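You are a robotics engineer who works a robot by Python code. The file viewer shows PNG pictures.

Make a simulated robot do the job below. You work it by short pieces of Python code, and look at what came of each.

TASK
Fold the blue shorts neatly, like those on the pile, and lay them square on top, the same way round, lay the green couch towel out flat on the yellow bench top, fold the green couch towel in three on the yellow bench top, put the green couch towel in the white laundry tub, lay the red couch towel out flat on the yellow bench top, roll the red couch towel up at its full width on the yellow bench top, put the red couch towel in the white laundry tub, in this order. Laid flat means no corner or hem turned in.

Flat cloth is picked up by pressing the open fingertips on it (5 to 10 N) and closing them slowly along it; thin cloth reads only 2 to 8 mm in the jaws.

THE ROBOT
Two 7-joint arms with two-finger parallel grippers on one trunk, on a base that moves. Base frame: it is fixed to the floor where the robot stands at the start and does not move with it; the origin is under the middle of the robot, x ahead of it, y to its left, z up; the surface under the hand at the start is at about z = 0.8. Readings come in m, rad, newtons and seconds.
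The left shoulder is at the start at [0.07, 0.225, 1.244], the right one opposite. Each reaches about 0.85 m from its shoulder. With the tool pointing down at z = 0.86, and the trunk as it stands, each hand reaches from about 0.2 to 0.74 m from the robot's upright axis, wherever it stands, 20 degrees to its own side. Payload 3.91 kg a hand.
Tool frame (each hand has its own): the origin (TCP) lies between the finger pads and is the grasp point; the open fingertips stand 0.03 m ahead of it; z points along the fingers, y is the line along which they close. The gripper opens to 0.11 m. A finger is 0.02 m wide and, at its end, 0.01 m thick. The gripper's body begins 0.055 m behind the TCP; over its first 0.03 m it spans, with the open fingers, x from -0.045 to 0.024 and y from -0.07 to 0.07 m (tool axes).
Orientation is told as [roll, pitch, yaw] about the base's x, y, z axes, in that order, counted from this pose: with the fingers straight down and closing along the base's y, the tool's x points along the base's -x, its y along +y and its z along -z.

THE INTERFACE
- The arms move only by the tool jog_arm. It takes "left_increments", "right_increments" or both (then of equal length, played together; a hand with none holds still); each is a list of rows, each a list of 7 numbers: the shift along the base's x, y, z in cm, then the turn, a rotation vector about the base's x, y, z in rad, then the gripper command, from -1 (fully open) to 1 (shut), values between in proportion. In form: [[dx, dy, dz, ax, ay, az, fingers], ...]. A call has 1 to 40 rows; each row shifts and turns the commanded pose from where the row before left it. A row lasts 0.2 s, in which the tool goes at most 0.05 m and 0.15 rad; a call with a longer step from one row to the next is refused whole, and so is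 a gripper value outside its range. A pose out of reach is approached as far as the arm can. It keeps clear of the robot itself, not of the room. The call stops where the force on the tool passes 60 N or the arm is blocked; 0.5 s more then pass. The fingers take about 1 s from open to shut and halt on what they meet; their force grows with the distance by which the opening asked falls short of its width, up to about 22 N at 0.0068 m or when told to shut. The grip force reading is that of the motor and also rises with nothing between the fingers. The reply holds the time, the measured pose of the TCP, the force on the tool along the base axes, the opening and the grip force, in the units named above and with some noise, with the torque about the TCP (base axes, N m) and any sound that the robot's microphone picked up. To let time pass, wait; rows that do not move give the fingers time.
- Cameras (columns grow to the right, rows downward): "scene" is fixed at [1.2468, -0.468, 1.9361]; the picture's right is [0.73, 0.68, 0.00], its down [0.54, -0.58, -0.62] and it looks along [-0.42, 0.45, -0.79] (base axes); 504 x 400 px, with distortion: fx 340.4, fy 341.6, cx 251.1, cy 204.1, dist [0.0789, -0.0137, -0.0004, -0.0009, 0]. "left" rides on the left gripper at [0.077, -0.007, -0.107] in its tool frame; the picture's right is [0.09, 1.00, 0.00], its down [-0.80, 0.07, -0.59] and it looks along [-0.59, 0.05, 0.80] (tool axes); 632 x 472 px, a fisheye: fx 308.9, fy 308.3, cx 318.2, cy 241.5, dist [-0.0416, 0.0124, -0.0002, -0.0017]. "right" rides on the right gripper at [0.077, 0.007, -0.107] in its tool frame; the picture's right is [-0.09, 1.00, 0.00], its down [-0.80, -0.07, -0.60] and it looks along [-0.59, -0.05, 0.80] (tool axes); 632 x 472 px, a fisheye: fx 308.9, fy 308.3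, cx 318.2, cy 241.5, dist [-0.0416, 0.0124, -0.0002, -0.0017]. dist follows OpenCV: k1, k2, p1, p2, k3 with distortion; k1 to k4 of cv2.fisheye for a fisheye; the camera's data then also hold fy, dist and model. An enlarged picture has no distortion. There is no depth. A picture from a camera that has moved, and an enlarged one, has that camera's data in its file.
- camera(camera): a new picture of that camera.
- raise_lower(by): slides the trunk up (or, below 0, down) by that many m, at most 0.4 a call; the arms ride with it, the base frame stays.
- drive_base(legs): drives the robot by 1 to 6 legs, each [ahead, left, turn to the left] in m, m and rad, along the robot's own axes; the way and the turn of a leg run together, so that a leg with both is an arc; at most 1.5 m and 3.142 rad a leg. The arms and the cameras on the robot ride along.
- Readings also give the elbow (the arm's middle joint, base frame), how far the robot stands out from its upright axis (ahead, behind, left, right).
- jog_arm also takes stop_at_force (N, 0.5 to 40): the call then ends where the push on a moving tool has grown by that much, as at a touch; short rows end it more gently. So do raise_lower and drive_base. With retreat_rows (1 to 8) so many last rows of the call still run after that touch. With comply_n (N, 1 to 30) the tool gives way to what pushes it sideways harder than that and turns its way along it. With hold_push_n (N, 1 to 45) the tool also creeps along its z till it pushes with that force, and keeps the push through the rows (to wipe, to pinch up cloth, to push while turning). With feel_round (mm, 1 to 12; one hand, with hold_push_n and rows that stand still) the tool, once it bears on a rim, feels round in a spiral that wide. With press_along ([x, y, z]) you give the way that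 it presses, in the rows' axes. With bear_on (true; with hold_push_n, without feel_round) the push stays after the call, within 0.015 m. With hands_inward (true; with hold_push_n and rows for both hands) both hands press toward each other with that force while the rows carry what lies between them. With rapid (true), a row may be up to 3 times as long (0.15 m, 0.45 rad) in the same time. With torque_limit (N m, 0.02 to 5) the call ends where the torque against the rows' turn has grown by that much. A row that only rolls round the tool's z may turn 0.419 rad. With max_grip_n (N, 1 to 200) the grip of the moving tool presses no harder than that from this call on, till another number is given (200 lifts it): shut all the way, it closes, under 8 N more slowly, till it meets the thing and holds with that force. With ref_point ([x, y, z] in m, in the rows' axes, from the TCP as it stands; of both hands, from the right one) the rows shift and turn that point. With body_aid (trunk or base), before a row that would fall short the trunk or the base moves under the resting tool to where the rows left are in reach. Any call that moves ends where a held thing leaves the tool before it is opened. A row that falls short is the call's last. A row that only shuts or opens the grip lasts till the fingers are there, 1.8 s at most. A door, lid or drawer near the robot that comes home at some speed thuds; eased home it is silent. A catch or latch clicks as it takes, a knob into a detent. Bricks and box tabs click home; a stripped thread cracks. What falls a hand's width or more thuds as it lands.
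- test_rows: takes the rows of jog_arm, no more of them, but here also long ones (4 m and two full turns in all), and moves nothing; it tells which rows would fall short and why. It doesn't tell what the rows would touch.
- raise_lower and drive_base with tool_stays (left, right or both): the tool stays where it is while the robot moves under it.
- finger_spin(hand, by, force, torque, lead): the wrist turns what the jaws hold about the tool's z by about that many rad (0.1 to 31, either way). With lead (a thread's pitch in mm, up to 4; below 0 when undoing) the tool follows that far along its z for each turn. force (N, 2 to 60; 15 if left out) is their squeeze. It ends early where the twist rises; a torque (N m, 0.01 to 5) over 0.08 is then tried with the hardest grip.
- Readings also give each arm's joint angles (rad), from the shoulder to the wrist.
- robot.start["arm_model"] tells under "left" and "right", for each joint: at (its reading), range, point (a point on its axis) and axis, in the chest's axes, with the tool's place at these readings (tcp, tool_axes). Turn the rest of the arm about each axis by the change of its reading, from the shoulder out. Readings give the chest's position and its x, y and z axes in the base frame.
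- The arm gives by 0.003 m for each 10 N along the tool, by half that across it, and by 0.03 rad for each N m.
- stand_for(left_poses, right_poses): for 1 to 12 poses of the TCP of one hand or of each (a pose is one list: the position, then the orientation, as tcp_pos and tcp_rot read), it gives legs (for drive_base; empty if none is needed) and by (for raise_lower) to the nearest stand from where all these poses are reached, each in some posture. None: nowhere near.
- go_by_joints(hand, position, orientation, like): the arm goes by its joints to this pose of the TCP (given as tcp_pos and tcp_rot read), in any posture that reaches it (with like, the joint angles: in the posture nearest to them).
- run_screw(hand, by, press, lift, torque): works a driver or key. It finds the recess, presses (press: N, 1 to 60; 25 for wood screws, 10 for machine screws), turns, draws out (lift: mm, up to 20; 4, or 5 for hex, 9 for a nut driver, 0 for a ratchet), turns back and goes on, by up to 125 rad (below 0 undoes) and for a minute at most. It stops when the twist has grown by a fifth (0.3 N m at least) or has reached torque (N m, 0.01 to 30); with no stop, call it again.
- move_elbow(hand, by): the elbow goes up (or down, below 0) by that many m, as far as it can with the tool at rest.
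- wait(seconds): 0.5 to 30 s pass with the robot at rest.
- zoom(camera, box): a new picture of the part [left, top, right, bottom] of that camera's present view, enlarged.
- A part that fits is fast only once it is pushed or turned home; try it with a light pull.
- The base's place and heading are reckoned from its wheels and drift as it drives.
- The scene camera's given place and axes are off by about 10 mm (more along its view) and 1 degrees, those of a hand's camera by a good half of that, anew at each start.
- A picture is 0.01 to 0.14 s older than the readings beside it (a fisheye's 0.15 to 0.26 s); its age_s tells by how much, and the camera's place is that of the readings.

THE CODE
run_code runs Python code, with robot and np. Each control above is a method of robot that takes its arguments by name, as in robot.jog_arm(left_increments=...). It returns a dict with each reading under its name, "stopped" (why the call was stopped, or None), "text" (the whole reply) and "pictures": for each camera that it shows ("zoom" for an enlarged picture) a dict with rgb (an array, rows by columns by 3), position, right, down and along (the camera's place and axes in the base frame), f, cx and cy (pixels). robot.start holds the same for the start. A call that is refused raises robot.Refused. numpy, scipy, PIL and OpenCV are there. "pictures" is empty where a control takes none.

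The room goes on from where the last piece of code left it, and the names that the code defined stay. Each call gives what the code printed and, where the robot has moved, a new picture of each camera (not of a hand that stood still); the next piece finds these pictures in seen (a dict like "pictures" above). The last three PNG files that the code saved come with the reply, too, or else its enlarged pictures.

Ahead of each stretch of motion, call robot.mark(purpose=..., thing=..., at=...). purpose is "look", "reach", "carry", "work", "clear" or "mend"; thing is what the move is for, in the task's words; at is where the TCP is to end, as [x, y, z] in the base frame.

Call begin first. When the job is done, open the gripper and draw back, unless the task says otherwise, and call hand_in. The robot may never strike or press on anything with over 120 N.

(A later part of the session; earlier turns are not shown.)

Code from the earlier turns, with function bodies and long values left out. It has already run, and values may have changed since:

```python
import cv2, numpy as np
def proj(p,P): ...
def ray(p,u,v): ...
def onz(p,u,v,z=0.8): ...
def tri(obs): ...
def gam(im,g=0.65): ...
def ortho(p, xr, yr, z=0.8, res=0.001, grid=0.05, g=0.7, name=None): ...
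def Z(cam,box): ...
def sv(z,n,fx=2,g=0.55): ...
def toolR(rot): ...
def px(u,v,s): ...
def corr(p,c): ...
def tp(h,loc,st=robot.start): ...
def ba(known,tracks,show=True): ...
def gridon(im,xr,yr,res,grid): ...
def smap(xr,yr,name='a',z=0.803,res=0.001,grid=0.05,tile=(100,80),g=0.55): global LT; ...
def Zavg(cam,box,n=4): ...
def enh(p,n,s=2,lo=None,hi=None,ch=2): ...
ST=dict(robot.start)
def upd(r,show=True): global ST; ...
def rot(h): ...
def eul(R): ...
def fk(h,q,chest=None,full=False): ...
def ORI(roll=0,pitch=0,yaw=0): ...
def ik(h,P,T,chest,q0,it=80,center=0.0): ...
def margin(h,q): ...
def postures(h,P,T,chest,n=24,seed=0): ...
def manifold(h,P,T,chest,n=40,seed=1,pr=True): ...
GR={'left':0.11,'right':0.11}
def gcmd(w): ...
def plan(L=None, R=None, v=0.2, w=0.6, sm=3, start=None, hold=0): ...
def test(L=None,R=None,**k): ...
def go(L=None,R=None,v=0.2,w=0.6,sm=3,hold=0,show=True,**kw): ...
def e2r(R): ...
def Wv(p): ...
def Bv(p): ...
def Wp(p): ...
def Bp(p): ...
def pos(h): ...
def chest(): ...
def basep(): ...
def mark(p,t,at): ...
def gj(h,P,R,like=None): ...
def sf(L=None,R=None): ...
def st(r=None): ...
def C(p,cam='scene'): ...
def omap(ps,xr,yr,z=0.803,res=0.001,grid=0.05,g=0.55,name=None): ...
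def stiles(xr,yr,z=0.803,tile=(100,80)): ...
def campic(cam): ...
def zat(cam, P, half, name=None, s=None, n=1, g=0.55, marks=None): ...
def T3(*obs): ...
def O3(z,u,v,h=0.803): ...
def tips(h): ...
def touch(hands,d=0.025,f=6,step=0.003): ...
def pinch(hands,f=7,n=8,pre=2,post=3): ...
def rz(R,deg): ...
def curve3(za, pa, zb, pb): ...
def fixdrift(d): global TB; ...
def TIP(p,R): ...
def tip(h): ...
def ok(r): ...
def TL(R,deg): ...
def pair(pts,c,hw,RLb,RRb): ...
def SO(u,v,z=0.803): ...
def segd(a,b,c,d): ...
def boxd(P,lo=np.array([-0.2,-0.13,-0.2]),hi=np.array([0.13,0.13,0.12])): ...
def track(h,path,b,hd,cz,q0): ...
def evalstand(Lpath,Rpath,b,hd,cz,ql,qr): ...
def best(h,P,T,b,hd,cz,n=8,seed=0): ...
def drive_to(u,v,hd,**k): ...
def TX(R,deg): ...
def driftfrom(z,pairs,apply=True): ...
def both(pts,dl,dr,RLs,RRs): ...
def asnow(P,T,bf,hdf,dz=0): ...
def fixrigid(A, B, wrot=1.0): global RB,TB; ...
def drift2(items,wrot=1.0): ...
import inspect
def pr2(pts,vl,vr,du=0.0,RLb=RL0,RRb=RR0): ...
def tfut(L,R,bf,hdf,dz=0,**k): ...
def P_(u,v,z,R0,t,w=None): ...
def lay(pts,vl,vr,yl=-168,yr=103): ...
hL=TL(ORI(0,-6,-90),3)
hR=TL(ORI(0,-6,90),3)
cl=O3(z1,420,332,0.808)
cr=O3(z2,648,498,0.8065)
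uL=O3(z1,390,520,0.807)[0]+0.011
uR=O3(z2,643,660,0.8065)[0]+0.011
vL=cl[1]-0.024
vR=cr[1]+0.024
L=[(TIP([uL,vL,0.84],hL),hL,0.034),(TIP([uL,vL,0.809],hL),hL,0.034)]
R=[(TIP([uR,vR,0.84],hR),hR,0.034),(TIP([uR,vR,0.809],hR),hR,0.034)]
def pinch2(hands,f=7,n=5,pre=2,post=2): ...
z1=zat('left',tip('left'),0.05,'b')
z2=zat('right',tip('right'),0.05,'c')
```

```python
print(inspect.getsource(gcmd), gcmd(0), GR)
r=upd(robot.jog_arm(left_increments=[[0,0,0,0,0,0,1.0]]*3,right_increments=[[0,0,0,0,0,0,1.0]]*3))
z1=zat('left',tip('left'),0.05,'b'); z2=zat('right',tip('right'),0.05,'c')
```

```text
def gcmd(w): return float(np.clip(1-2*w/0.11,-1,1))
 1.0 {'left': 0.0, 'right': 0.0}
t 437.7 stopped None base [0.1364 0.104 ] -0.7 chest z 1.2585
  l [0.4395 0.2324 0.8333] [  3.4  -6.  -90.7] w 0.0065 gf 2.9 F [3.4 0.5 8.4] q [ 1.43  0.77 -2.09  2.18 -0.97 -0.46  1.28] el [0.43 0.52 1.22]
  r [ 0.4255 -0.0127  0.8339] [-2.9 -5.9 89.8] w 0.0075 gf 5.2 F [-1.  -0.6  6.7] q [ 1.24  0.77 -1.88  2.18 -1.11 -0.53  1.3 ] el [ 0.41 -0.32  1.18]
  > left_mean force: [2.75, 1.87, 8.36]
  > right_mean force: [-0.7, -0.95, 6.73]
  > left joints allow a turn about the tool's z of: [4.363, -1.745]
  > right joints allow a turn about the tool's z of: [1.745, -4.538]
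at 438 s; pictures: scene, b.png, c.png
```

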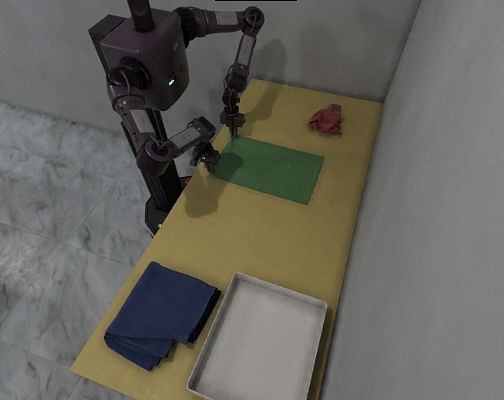

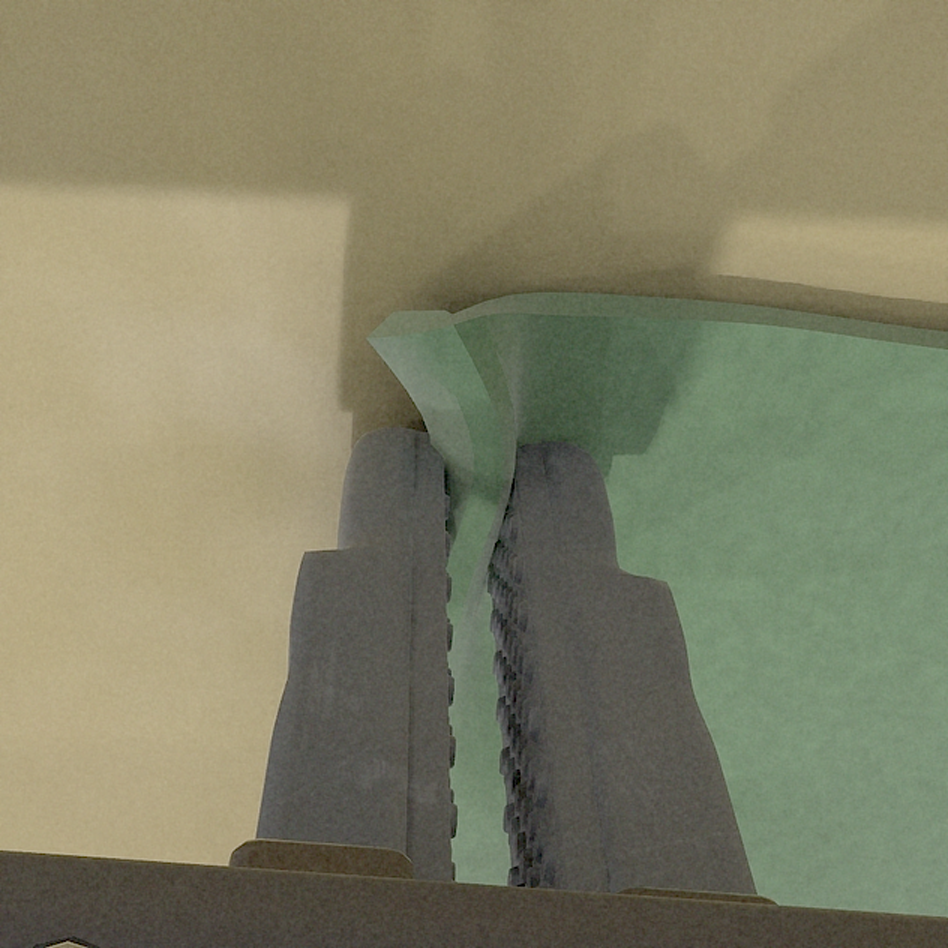

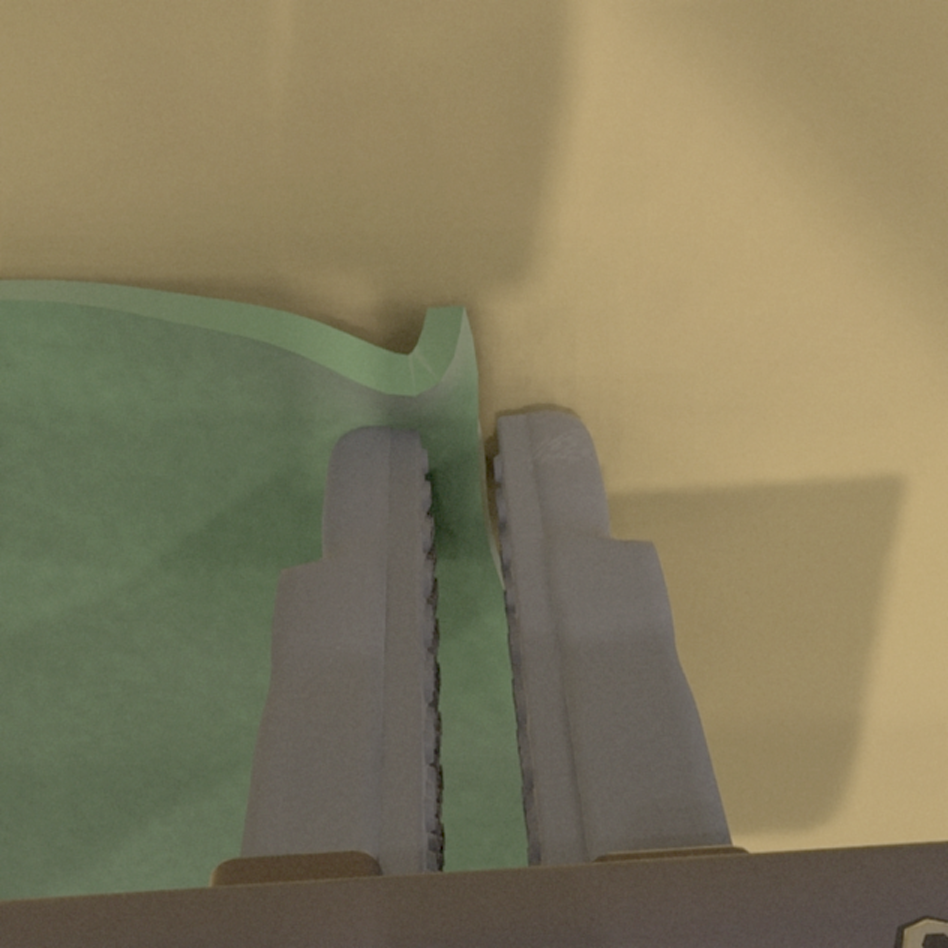

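```python
hL=ORI(0,-3,-91); hR=ORI(0,-3,89)
uL=0.448; uR=0.436
L=[(TIP([0.442,0.229,0.812],hL),hL,0.02),(TIP([uL,0.229,0.814],hL),hL,0.052),(TIP([uL,0.229,0.808],hL),hL,0.052)]
R=[(TIP([0.428,-0.01,0.812],hR),hR,0.02),(TIP([uR,-0.01,0.814],hR),hR,0.052),(TIP([uR,-0.01,0.808],hR),hR,0.052)]
mark('mend','green couch towel',L[-1][0])
go(L,R,v=[0.03,0.02,0.03],sm=1,hold=1)
z1=zat('left',tip('left'),0.05,'b'); z2=zat('right',tip('right'),0.05,'c')
```

```text
t 439.3 stopped None base [0.1363 0.104 ] -0.7 chest z 1.2585
  l [0.4468 0.2312 0.8352] [ -0.4  -2.9 -90.9] w 0.0515 gf 0.1 F [1.  0.2 0.2] q [ 1.45  0.7  -2.06  2.12 -1.06 -0.36  1.34] el [0.45 0.51 1.22]
  r [ 0.4368 -0.0119  0.8363] [-0.1 -3.1 89. ] w 0.0525 gf 0.0 F [-0.3 -0.5 -0.6] q [ 1.26  0.71 -1.86  2.12 -1.21 -0.44  1.36] el [ 0.43 -0.3   1.18]
  > left joints allow a turn about the tool's z of: [4.538, -1.745]
  > right joints allow a turn about the tool's z of: [1.745, -4.538]
  miss {'left': [-1.2, 0.6, -2.8], 'right': [0.8, -0.4, -1.7]}
at 439 s; pictures: scene, right, left, b.png, c.png
```

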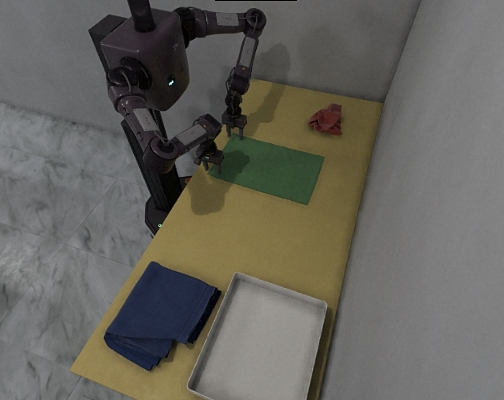

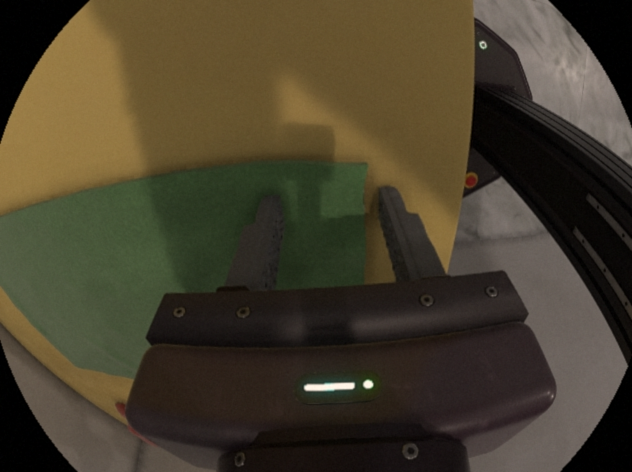

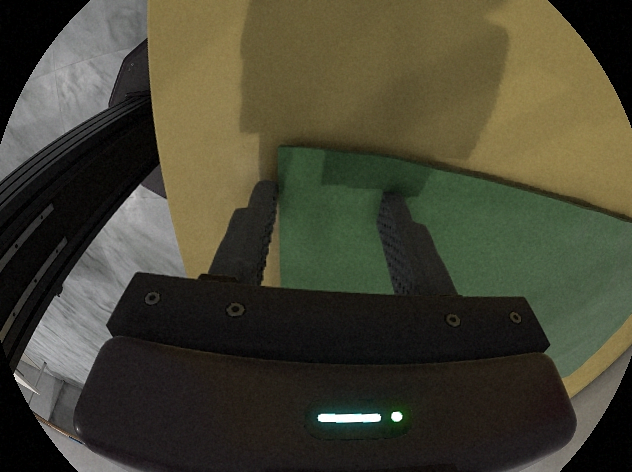

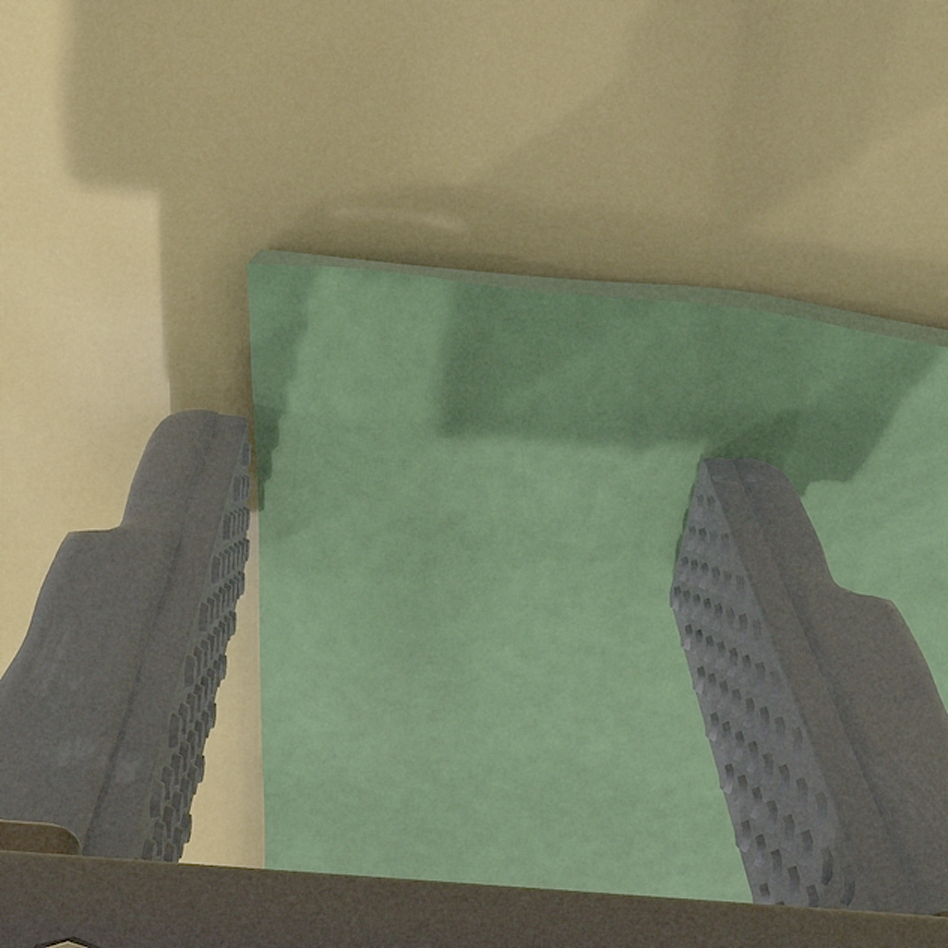

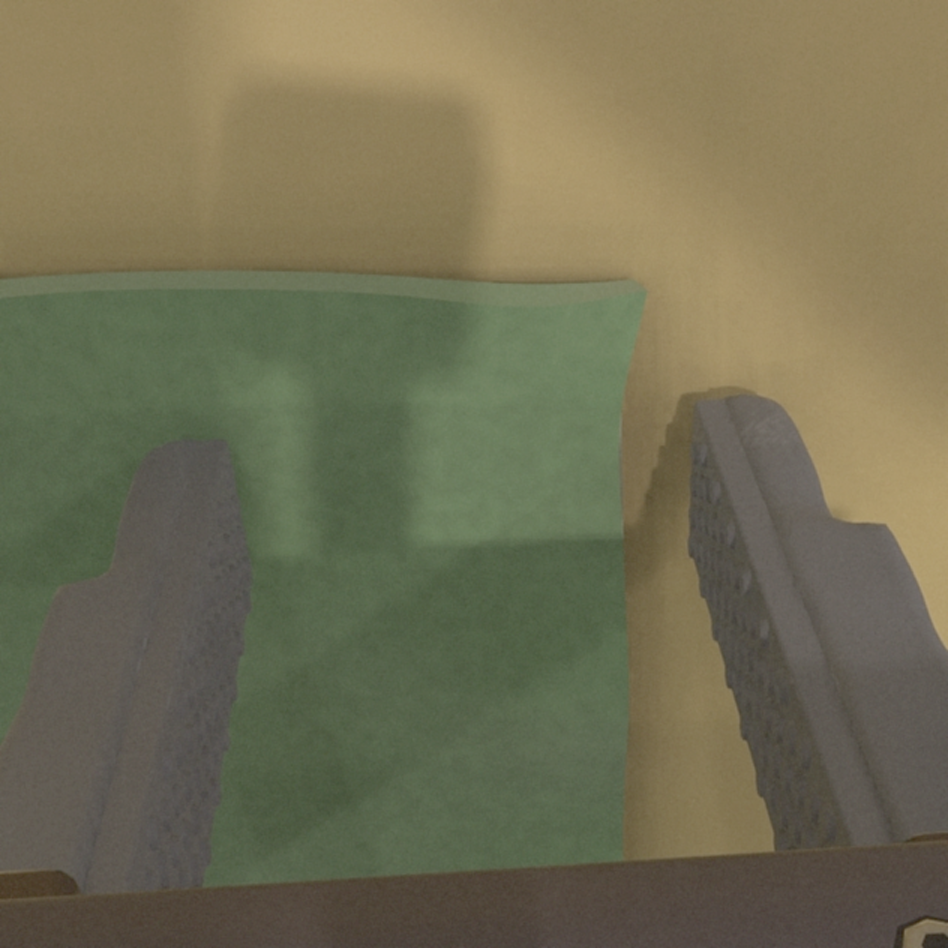

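```python
def pinch3(hands,f=7,step=0.008,last=0.02,pre=1,post=2):
    n=max(1,int(round((max(GR[h] for h in hands)-last)/step))); k={}
    for h in hands:
        ws=[GR[h]]*pre+list(np.linspace(GR[h],last,n+1)[1:])+[0]*(post+1)
        k[h+'_increments']=[[0,0,0,0,0,0,gcmd(w)] for w in ws]; GR[h]=0.0
    r=upd(robot.jog_arm(**k,hold_push_n=f))
    if r['stopped'] and 'left the tool' in r['stopped']:
        r=upd(robot.jog_arm(**{h+'_increments':[[0,0,0,0,0,0,1.0]]*3 for h in hands},hold_push_n=f))
    return r
mark('reach','green couch towel',pos('left'))
r=pinch3(['left','right'])
print(tip('left'),tip('right'))
smap((0.35,1.05),(-0.2,0.4),'a'); z1=zat('left',tip('left'),0.05,'b'); z2=zat('right',tip('right'),0.05,'c')
```

```text
t 443.5 stopped None base [0.1364 0.104 ] -0.7 chest z 1.2585
  l [0.4478 0.2304 0.8335] [  0.   -2.9 -90.7] w 0.007 gf 19.0 F [1.4 0.8 7.2] q [ 1.44  0.7  -2.06  2.12 -1.06 -0.37  1.33] el [0.45 0.51 1.22]
  r [ 0.4368 -0.0119  0.8336] [-0.2 -3.1 89.4] w 0.0088 gf 21.9 F [0.8 0.6 5.2] q [ 1.25  0.71 -1.85  2.11 -1.2  -0.45  1.34] el [ 0.43 -0.3   1.18]
  > left_mean force: [1.16, 1.0, 6.36]
  > right_mean force: [0.84, 0.46, 5.78]
  > left joints allow a turn about the tool's z of: [4.538, -1.745]
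  > right joints allow a turn about the tool's z of: [1.745, -4.538]
[0.4478 0.2289 0.8035] [ 0.4369 -0.0103  0.8036]
at 444 s; pictures: scene, right, left, a.png, b.png, c.png
```

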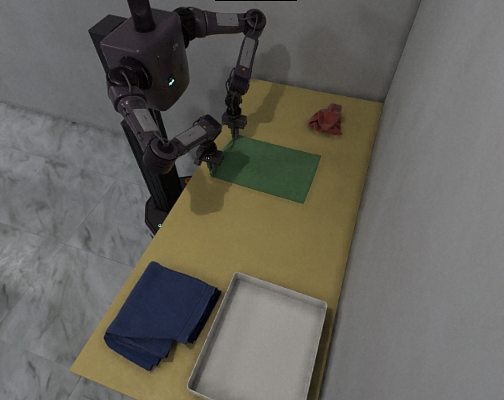

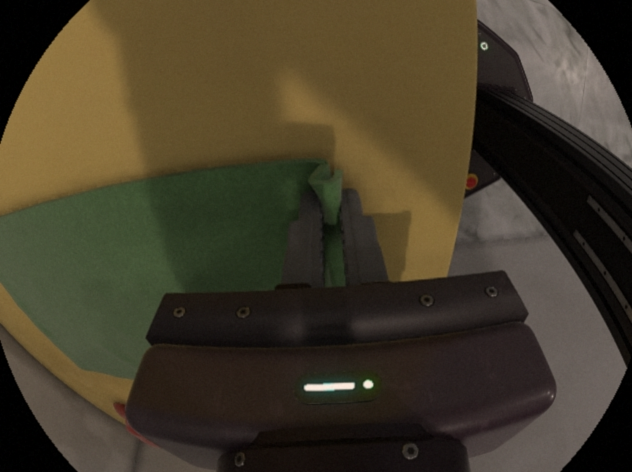

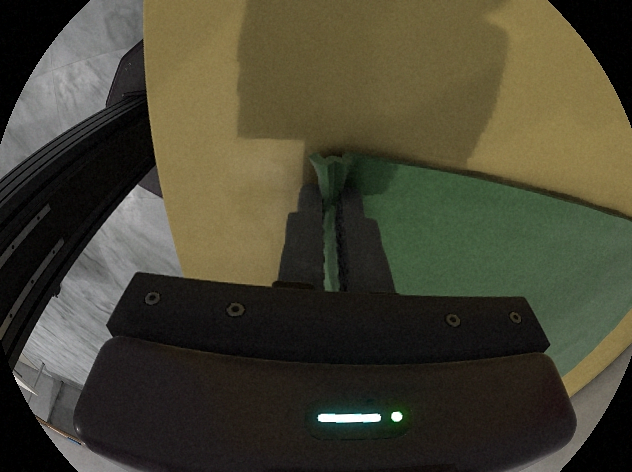

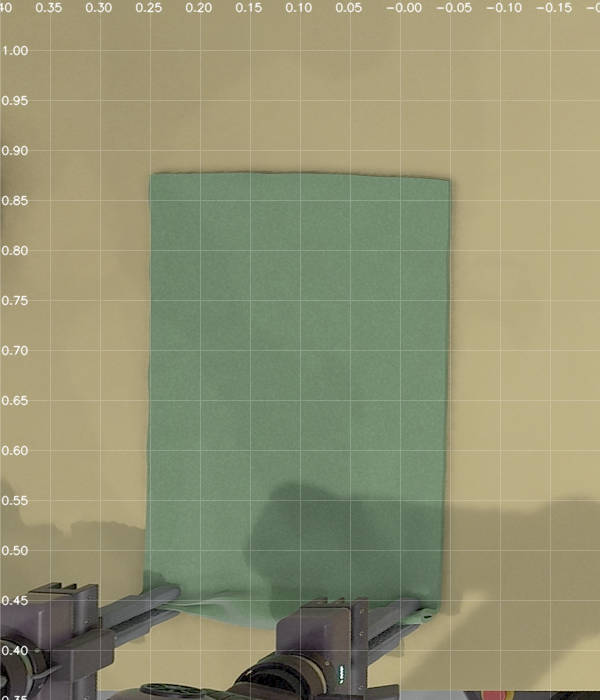

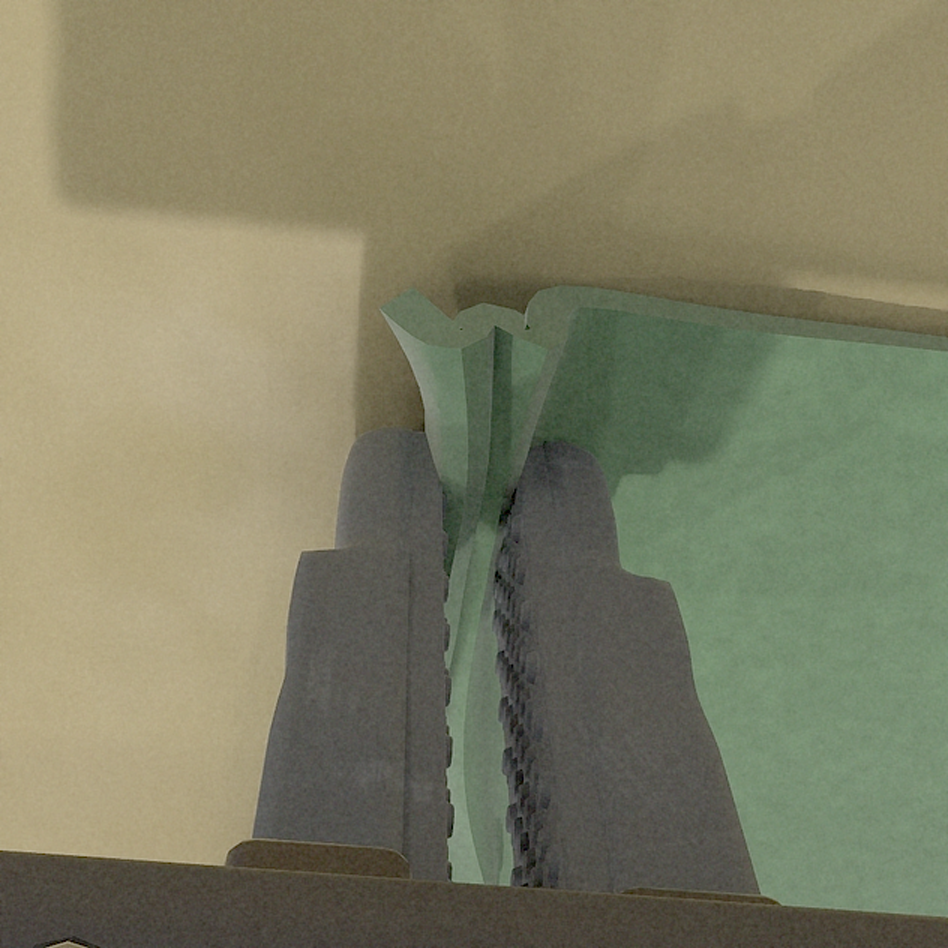

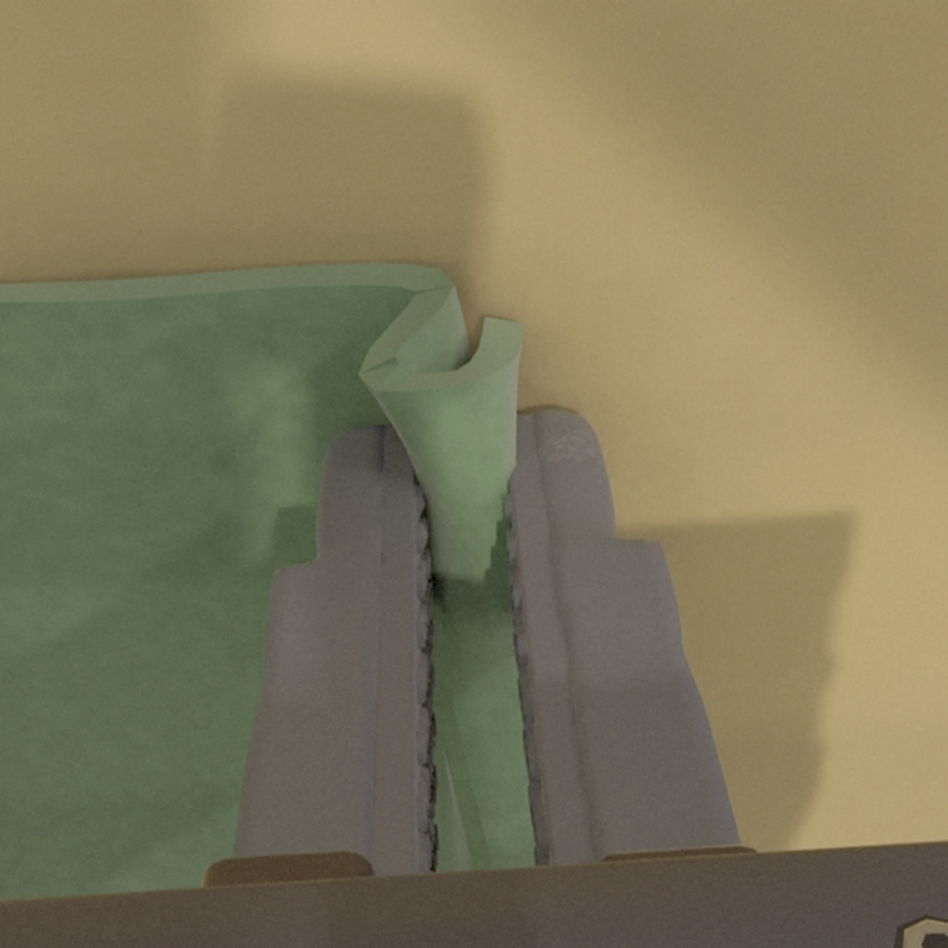

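```python
RL1=ORI(0,-3,-91); RR1=ORI(0,-3,89)
def arc(pts,vl,vr,du,dv=0.0,RLb=RL1,RRb=RR1):
    L=[];R=[];n=len(pts)
    for i,(u,z,t,*w) in enumerate(pts):
        a=TL(RLb,t);b=TL(RRb,t); d=dv*(i+1)/n; w=w[0] if w else None
        L.append((TIP([u,vl+d,z],a),a,w)); R.append((TIP([u+du,vr+d,z],b),b,w))
    return L,R
L,R=arc([(0.455,0.835,0),(0.49,0.88,-2),(0.545,0.90,-6),(0.60,0.885,-11),(0.638,0.85,-16),(0.653,0.817,-20)],0.2289,-0.0103,-0.008,-0.004)
r=test(L,R)
if ok(r):
    mark('work','green couch towel',L[-1][0])
    go(L,R,v=0.11)
    smap((0.45,0.95),(-0.15,0.35),'a',res=0.0006); z1=zat('left',tip('left')-[0.03,0,0],0.08,'b'); z2=zat('right',tip('right')-[0.03,0,0],0.08,'c')
```

```text
10 rows: every row is in reach
t 447.9 stopped None base [0.1363 0.104 ] -0.7 chest z 1.2582
  l [0.6624 0.2269 0.8419] [-20.3  -3.3 -89.8] w 0.007 gf 18.7 F [ 0.4  0.2 -0.4] q [ 1.48  0.13 -2.16  0.83 -1.28  0.61  0.72] el [0.5  0.35 1.22]
  r [ 0.6568 -0.015   0.8427] [20.4 -2.3 87.8] w 0.0057 gf 16.6 F [0.6 0.6 1.3] q [ 1.48  0.1  -2.15  0.83 -1.3   0.59  0.75] el [ 0.5  -0.14  1.22]
  > left joints allow a turn about the tool's z of: [4.014, -2.443]
  > right joints allow a turn about the tool's z of: [2.269, -4.014]
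  miss {'left': [-0.9, 0.4, -3.2], 'right': [1.6, 0.8, -2.5]}
at 448 s; pictures: scene, right, left, a.png, b.png, c.png
```

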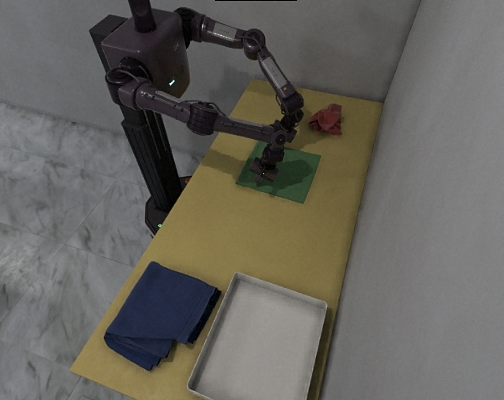

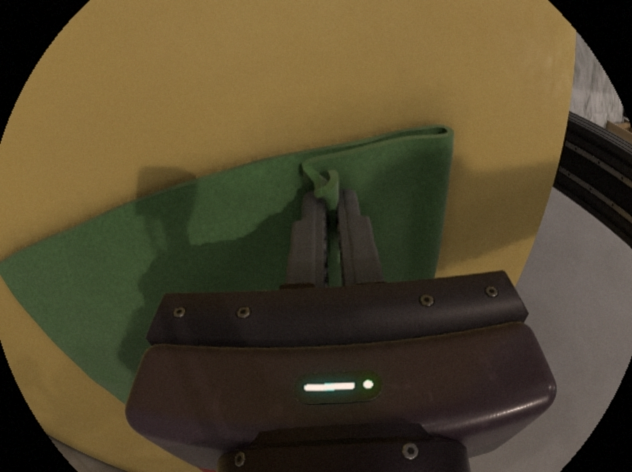

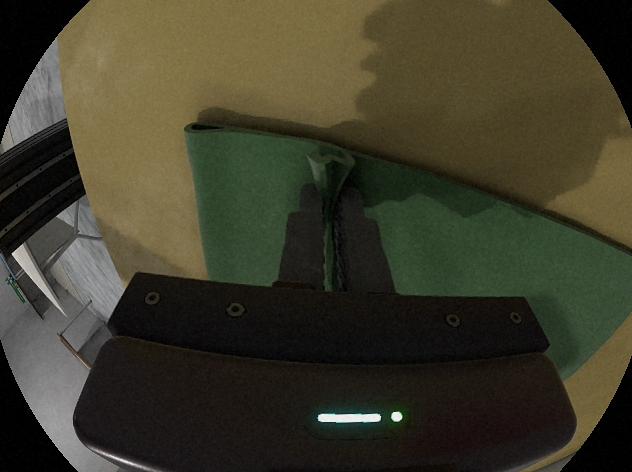

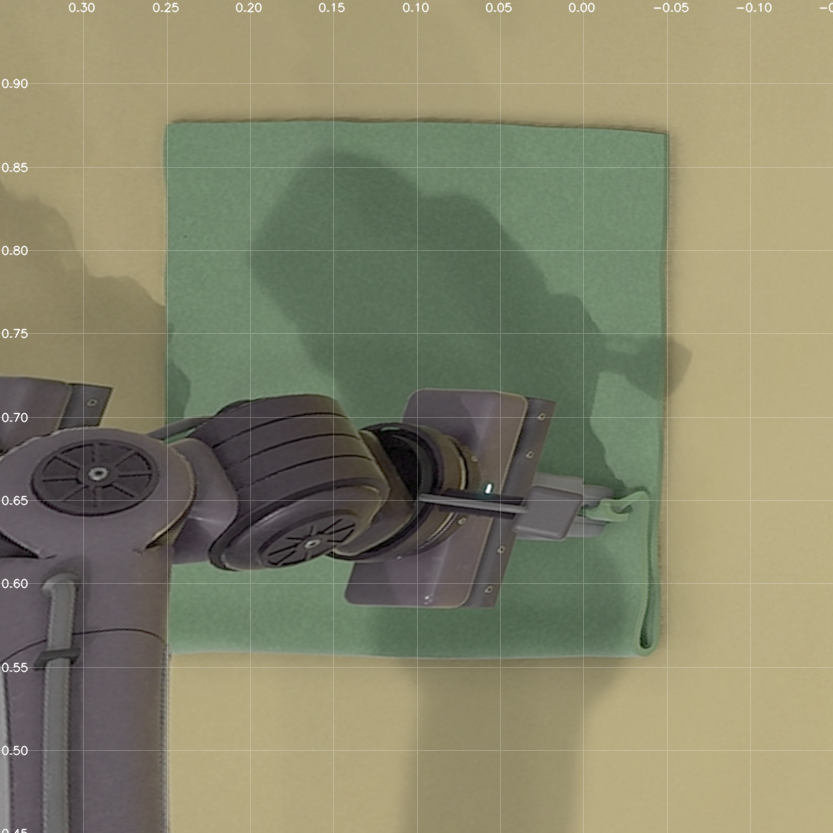

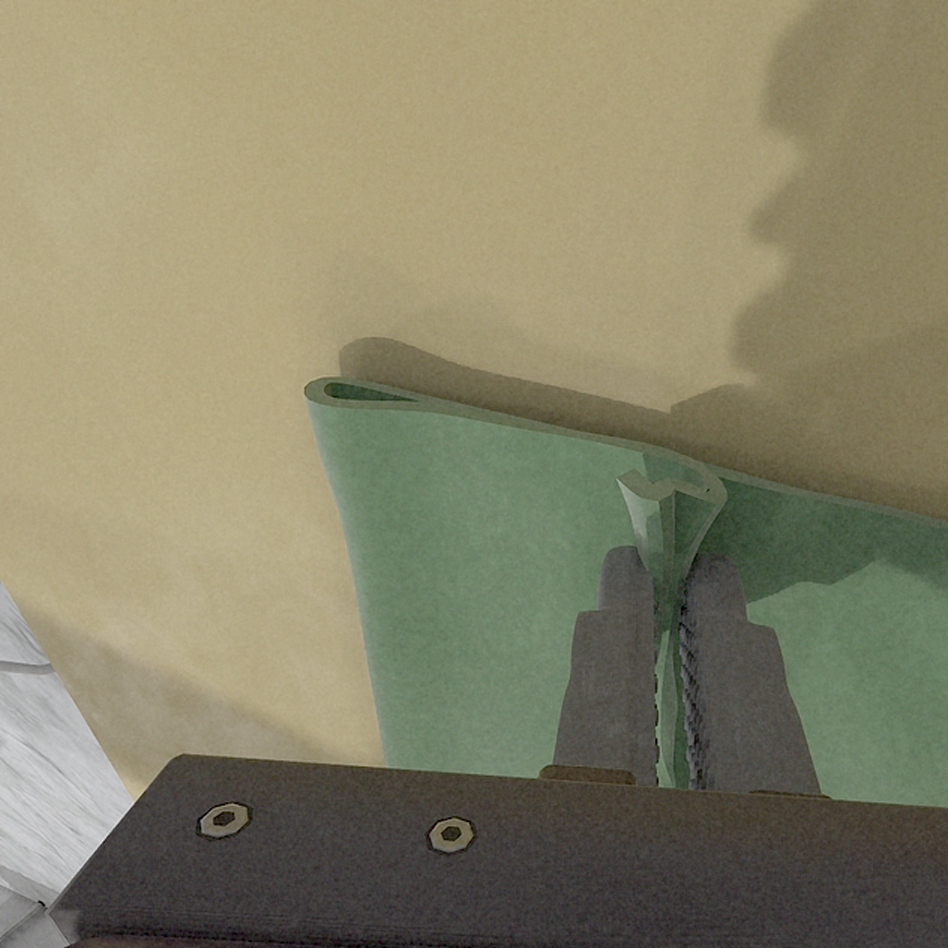

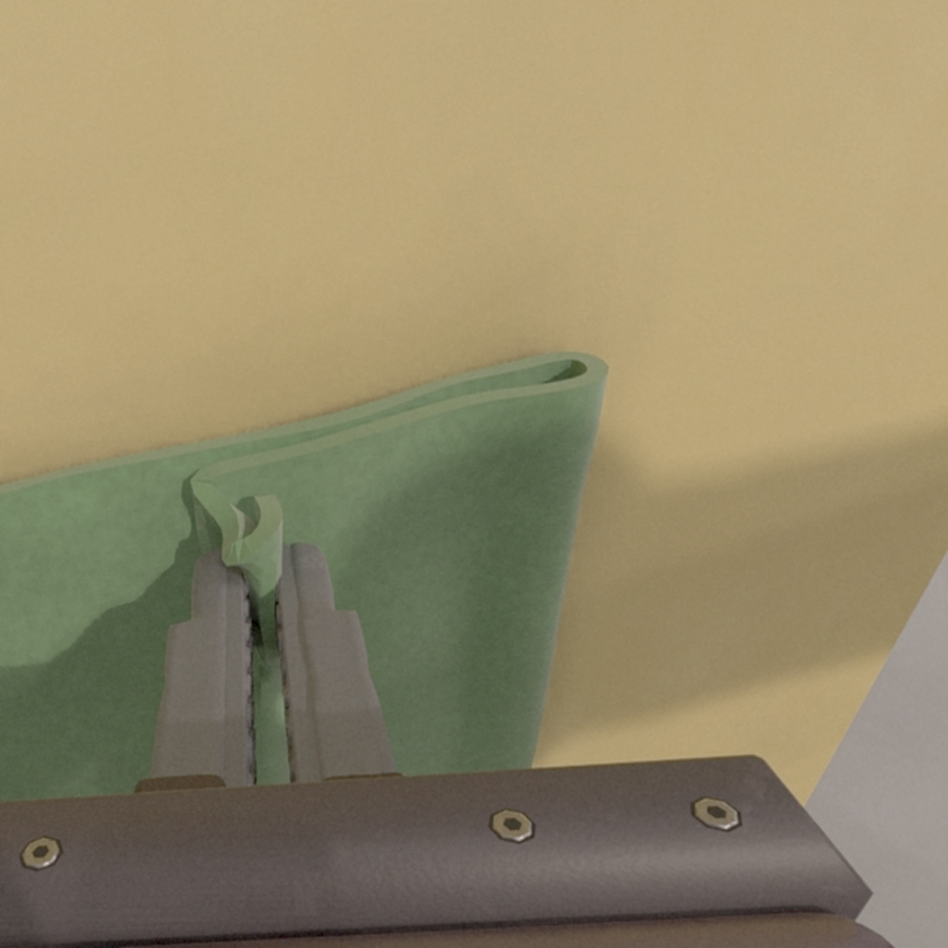

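```python
L,R=arc([(0.663,0.818,-12,0.024),(0.675,0.817,-4,0.036),(0.715,0.817,0,0.036),(0.735,0.86,5,0.045)],0.2249,-0.0143,-0.007)
r=test(L,R)
if ok(r):
    mark('clear','green couch towel',L[-1][0])
    go(L,R,v=[0.03,0.04,0.06,0.12],sm=2)
    smap((0.45,0.95),(-0.15,0.35),'a',res=0.0006); z1=zat('left',[0.68,0.22,0.81],0.08,'b'); z2=zat('right',[0.68,-0.01,0.81],0.08,'c')
```

```text
7 rows: every row is in reach
t 450.9 stopped None base [0.1363 0.104 ] -0.7 chest z 1.2583
  l [0.7326 0.2263 0.8897] [  4.7  -2.6 -91. ] w 0.045 gf 0.0 F [-0.5  1.8 -0.6] q [ 1.62  0.33 -2.05  1.18 -1.06  0.18  0.9 ] el [0.5  0.41 1.26]
  r [ 0.7231 -0.0169  0.8893] [-5.  -3.  89.5] w 0.0432 gf 0.1 F [-0.3  0.3 -1.1] q [ 1.61  0.33 -2.03  1.21 -1.06  0.15  0.93] el [ 0.49 -0.2   1.26]
  > left joints allow a turn about the tool's z of: [4.189, -2.443]
  > right joints allow a turn about the tool's z of: [2.443, -4.189]
  miss {'left': [0.2, -0.2, -0.1], 'right': [-2.3, -1.0, -0.5]}
at 451 s; pictures: scene, right, left, a.png, b.png, c.png
```

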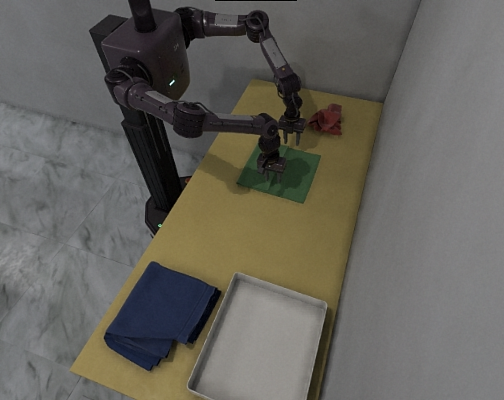

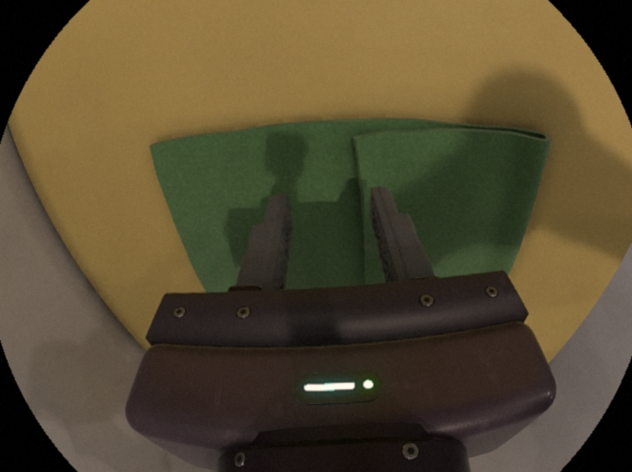

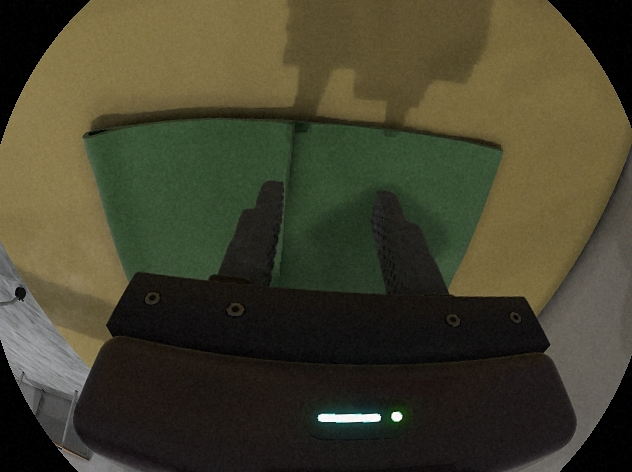

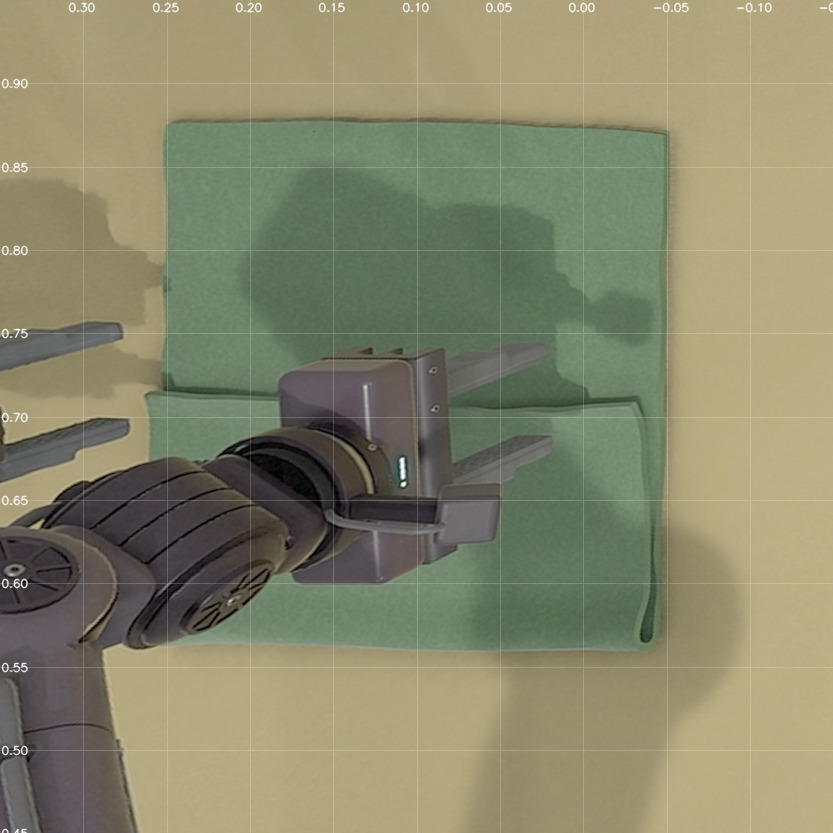

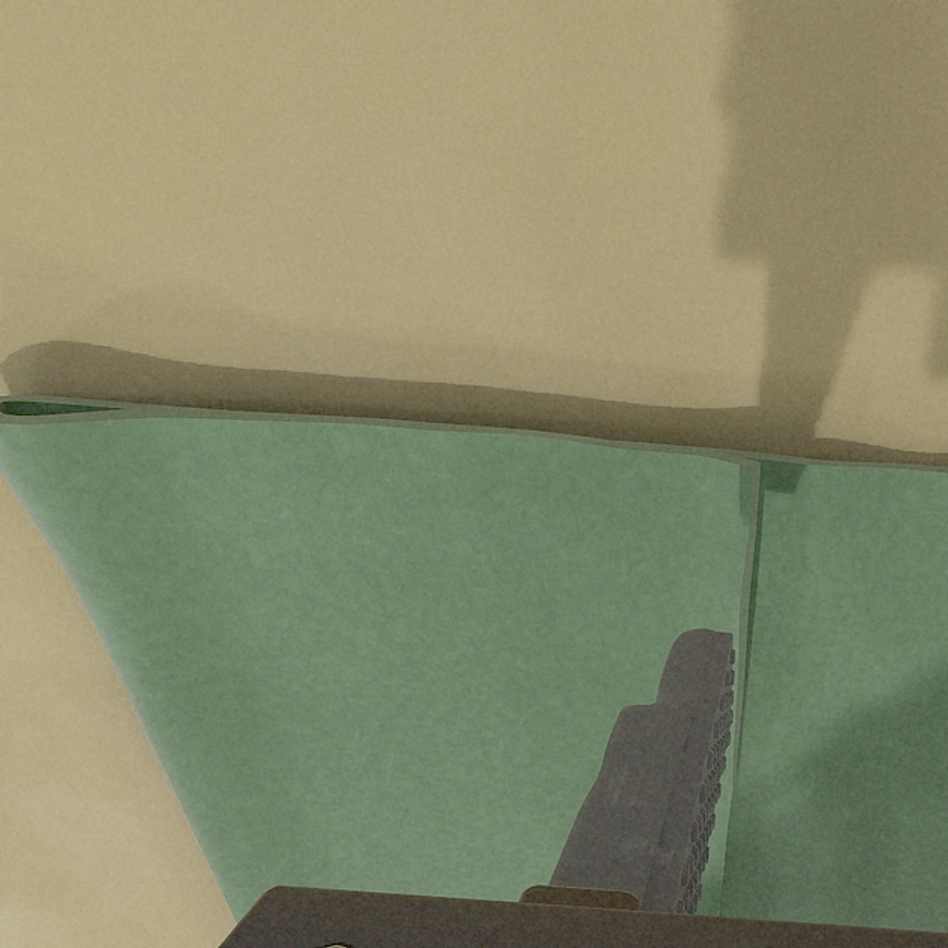

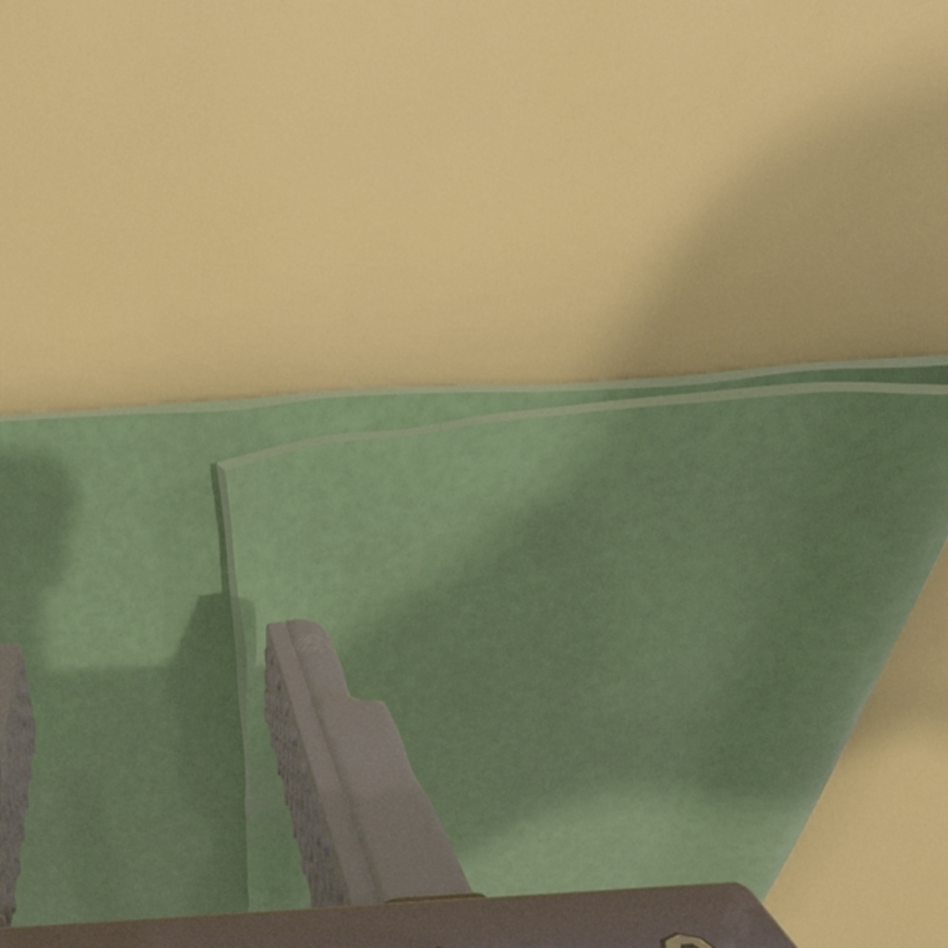

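```python
L,R=arc([(0.80,0.87,3,0.05),(0.857,0.84,0,0.05),(0.857,0.805,0,0.05)],0.226,-0.024,-0.005)
test(L,R)
for bu in (0.20,0.24): tfut(L,R,(bu,0.104),-0.7)
```

```text
7 rows: left hand would fall short: row 4, 5, 6 (row 4: joint 3 at its end (1 is at the shoulder); short by 0.012 m and 0.017 rad; the last pose is in reach with the trunk moved by -0.15 m; with body_aid the robot looks for a place from which the rows are in reach)
right hand would fall short: row 4, 5, 6 (row 4: joint 3 at its end (1 is at the shoulder); short by 0.012 m and 0.0 rad; the last pose is in reach with the trunk moved by -0.15 m; with body_aid the robot looks for a place from which the rows are in reach)
5 rows: every row is in reach
6 rows: every row is in reach
at 451 s; pictures: scene
```

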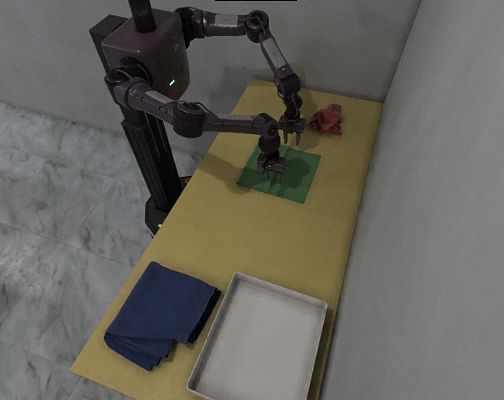

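```python
mark('reach','green couch towel',[0.845,0.226,0.89])
drive_to(0.246,0.102,-0.7)
z1=zat('left',[0.865,0.22,0.805],0.06,'b'); z2=zat('right',[0.86,-0.02,0.805],0.06,'c'); z3=zat('scene',[0.84,0.1,0.85],0.2,'a',n=2,marks=tips('left')+tips('right'))
```

```text
t 452.9 stopped None base [0.2454 0.1014] -0.8 chest z 1.2583
  l [0.8432 0.2233 0.8895] [  4.7  -2.6 -91.2] w 0.045 gf 0.0 F [ 0.2  0.6 -1.4] q [ 1.62  0.33 -2.05  1.18 -1.06  0.18  0.9 ] el [0.61 0.4  1.26]
  r [ 0.8335 -0.0197  0.8893] [-5.  -3.  89.5] w 0.0432 gf 0.1 F [-0.8 -1.  -0.5] q [ 1.61  0.33 -2.03  1.21 -1.06  0.15  0.93] el [ 0.6  -0.21  1.26]
at 453 s; pictures: scene, right, left, b.png, c.png, a.png
```

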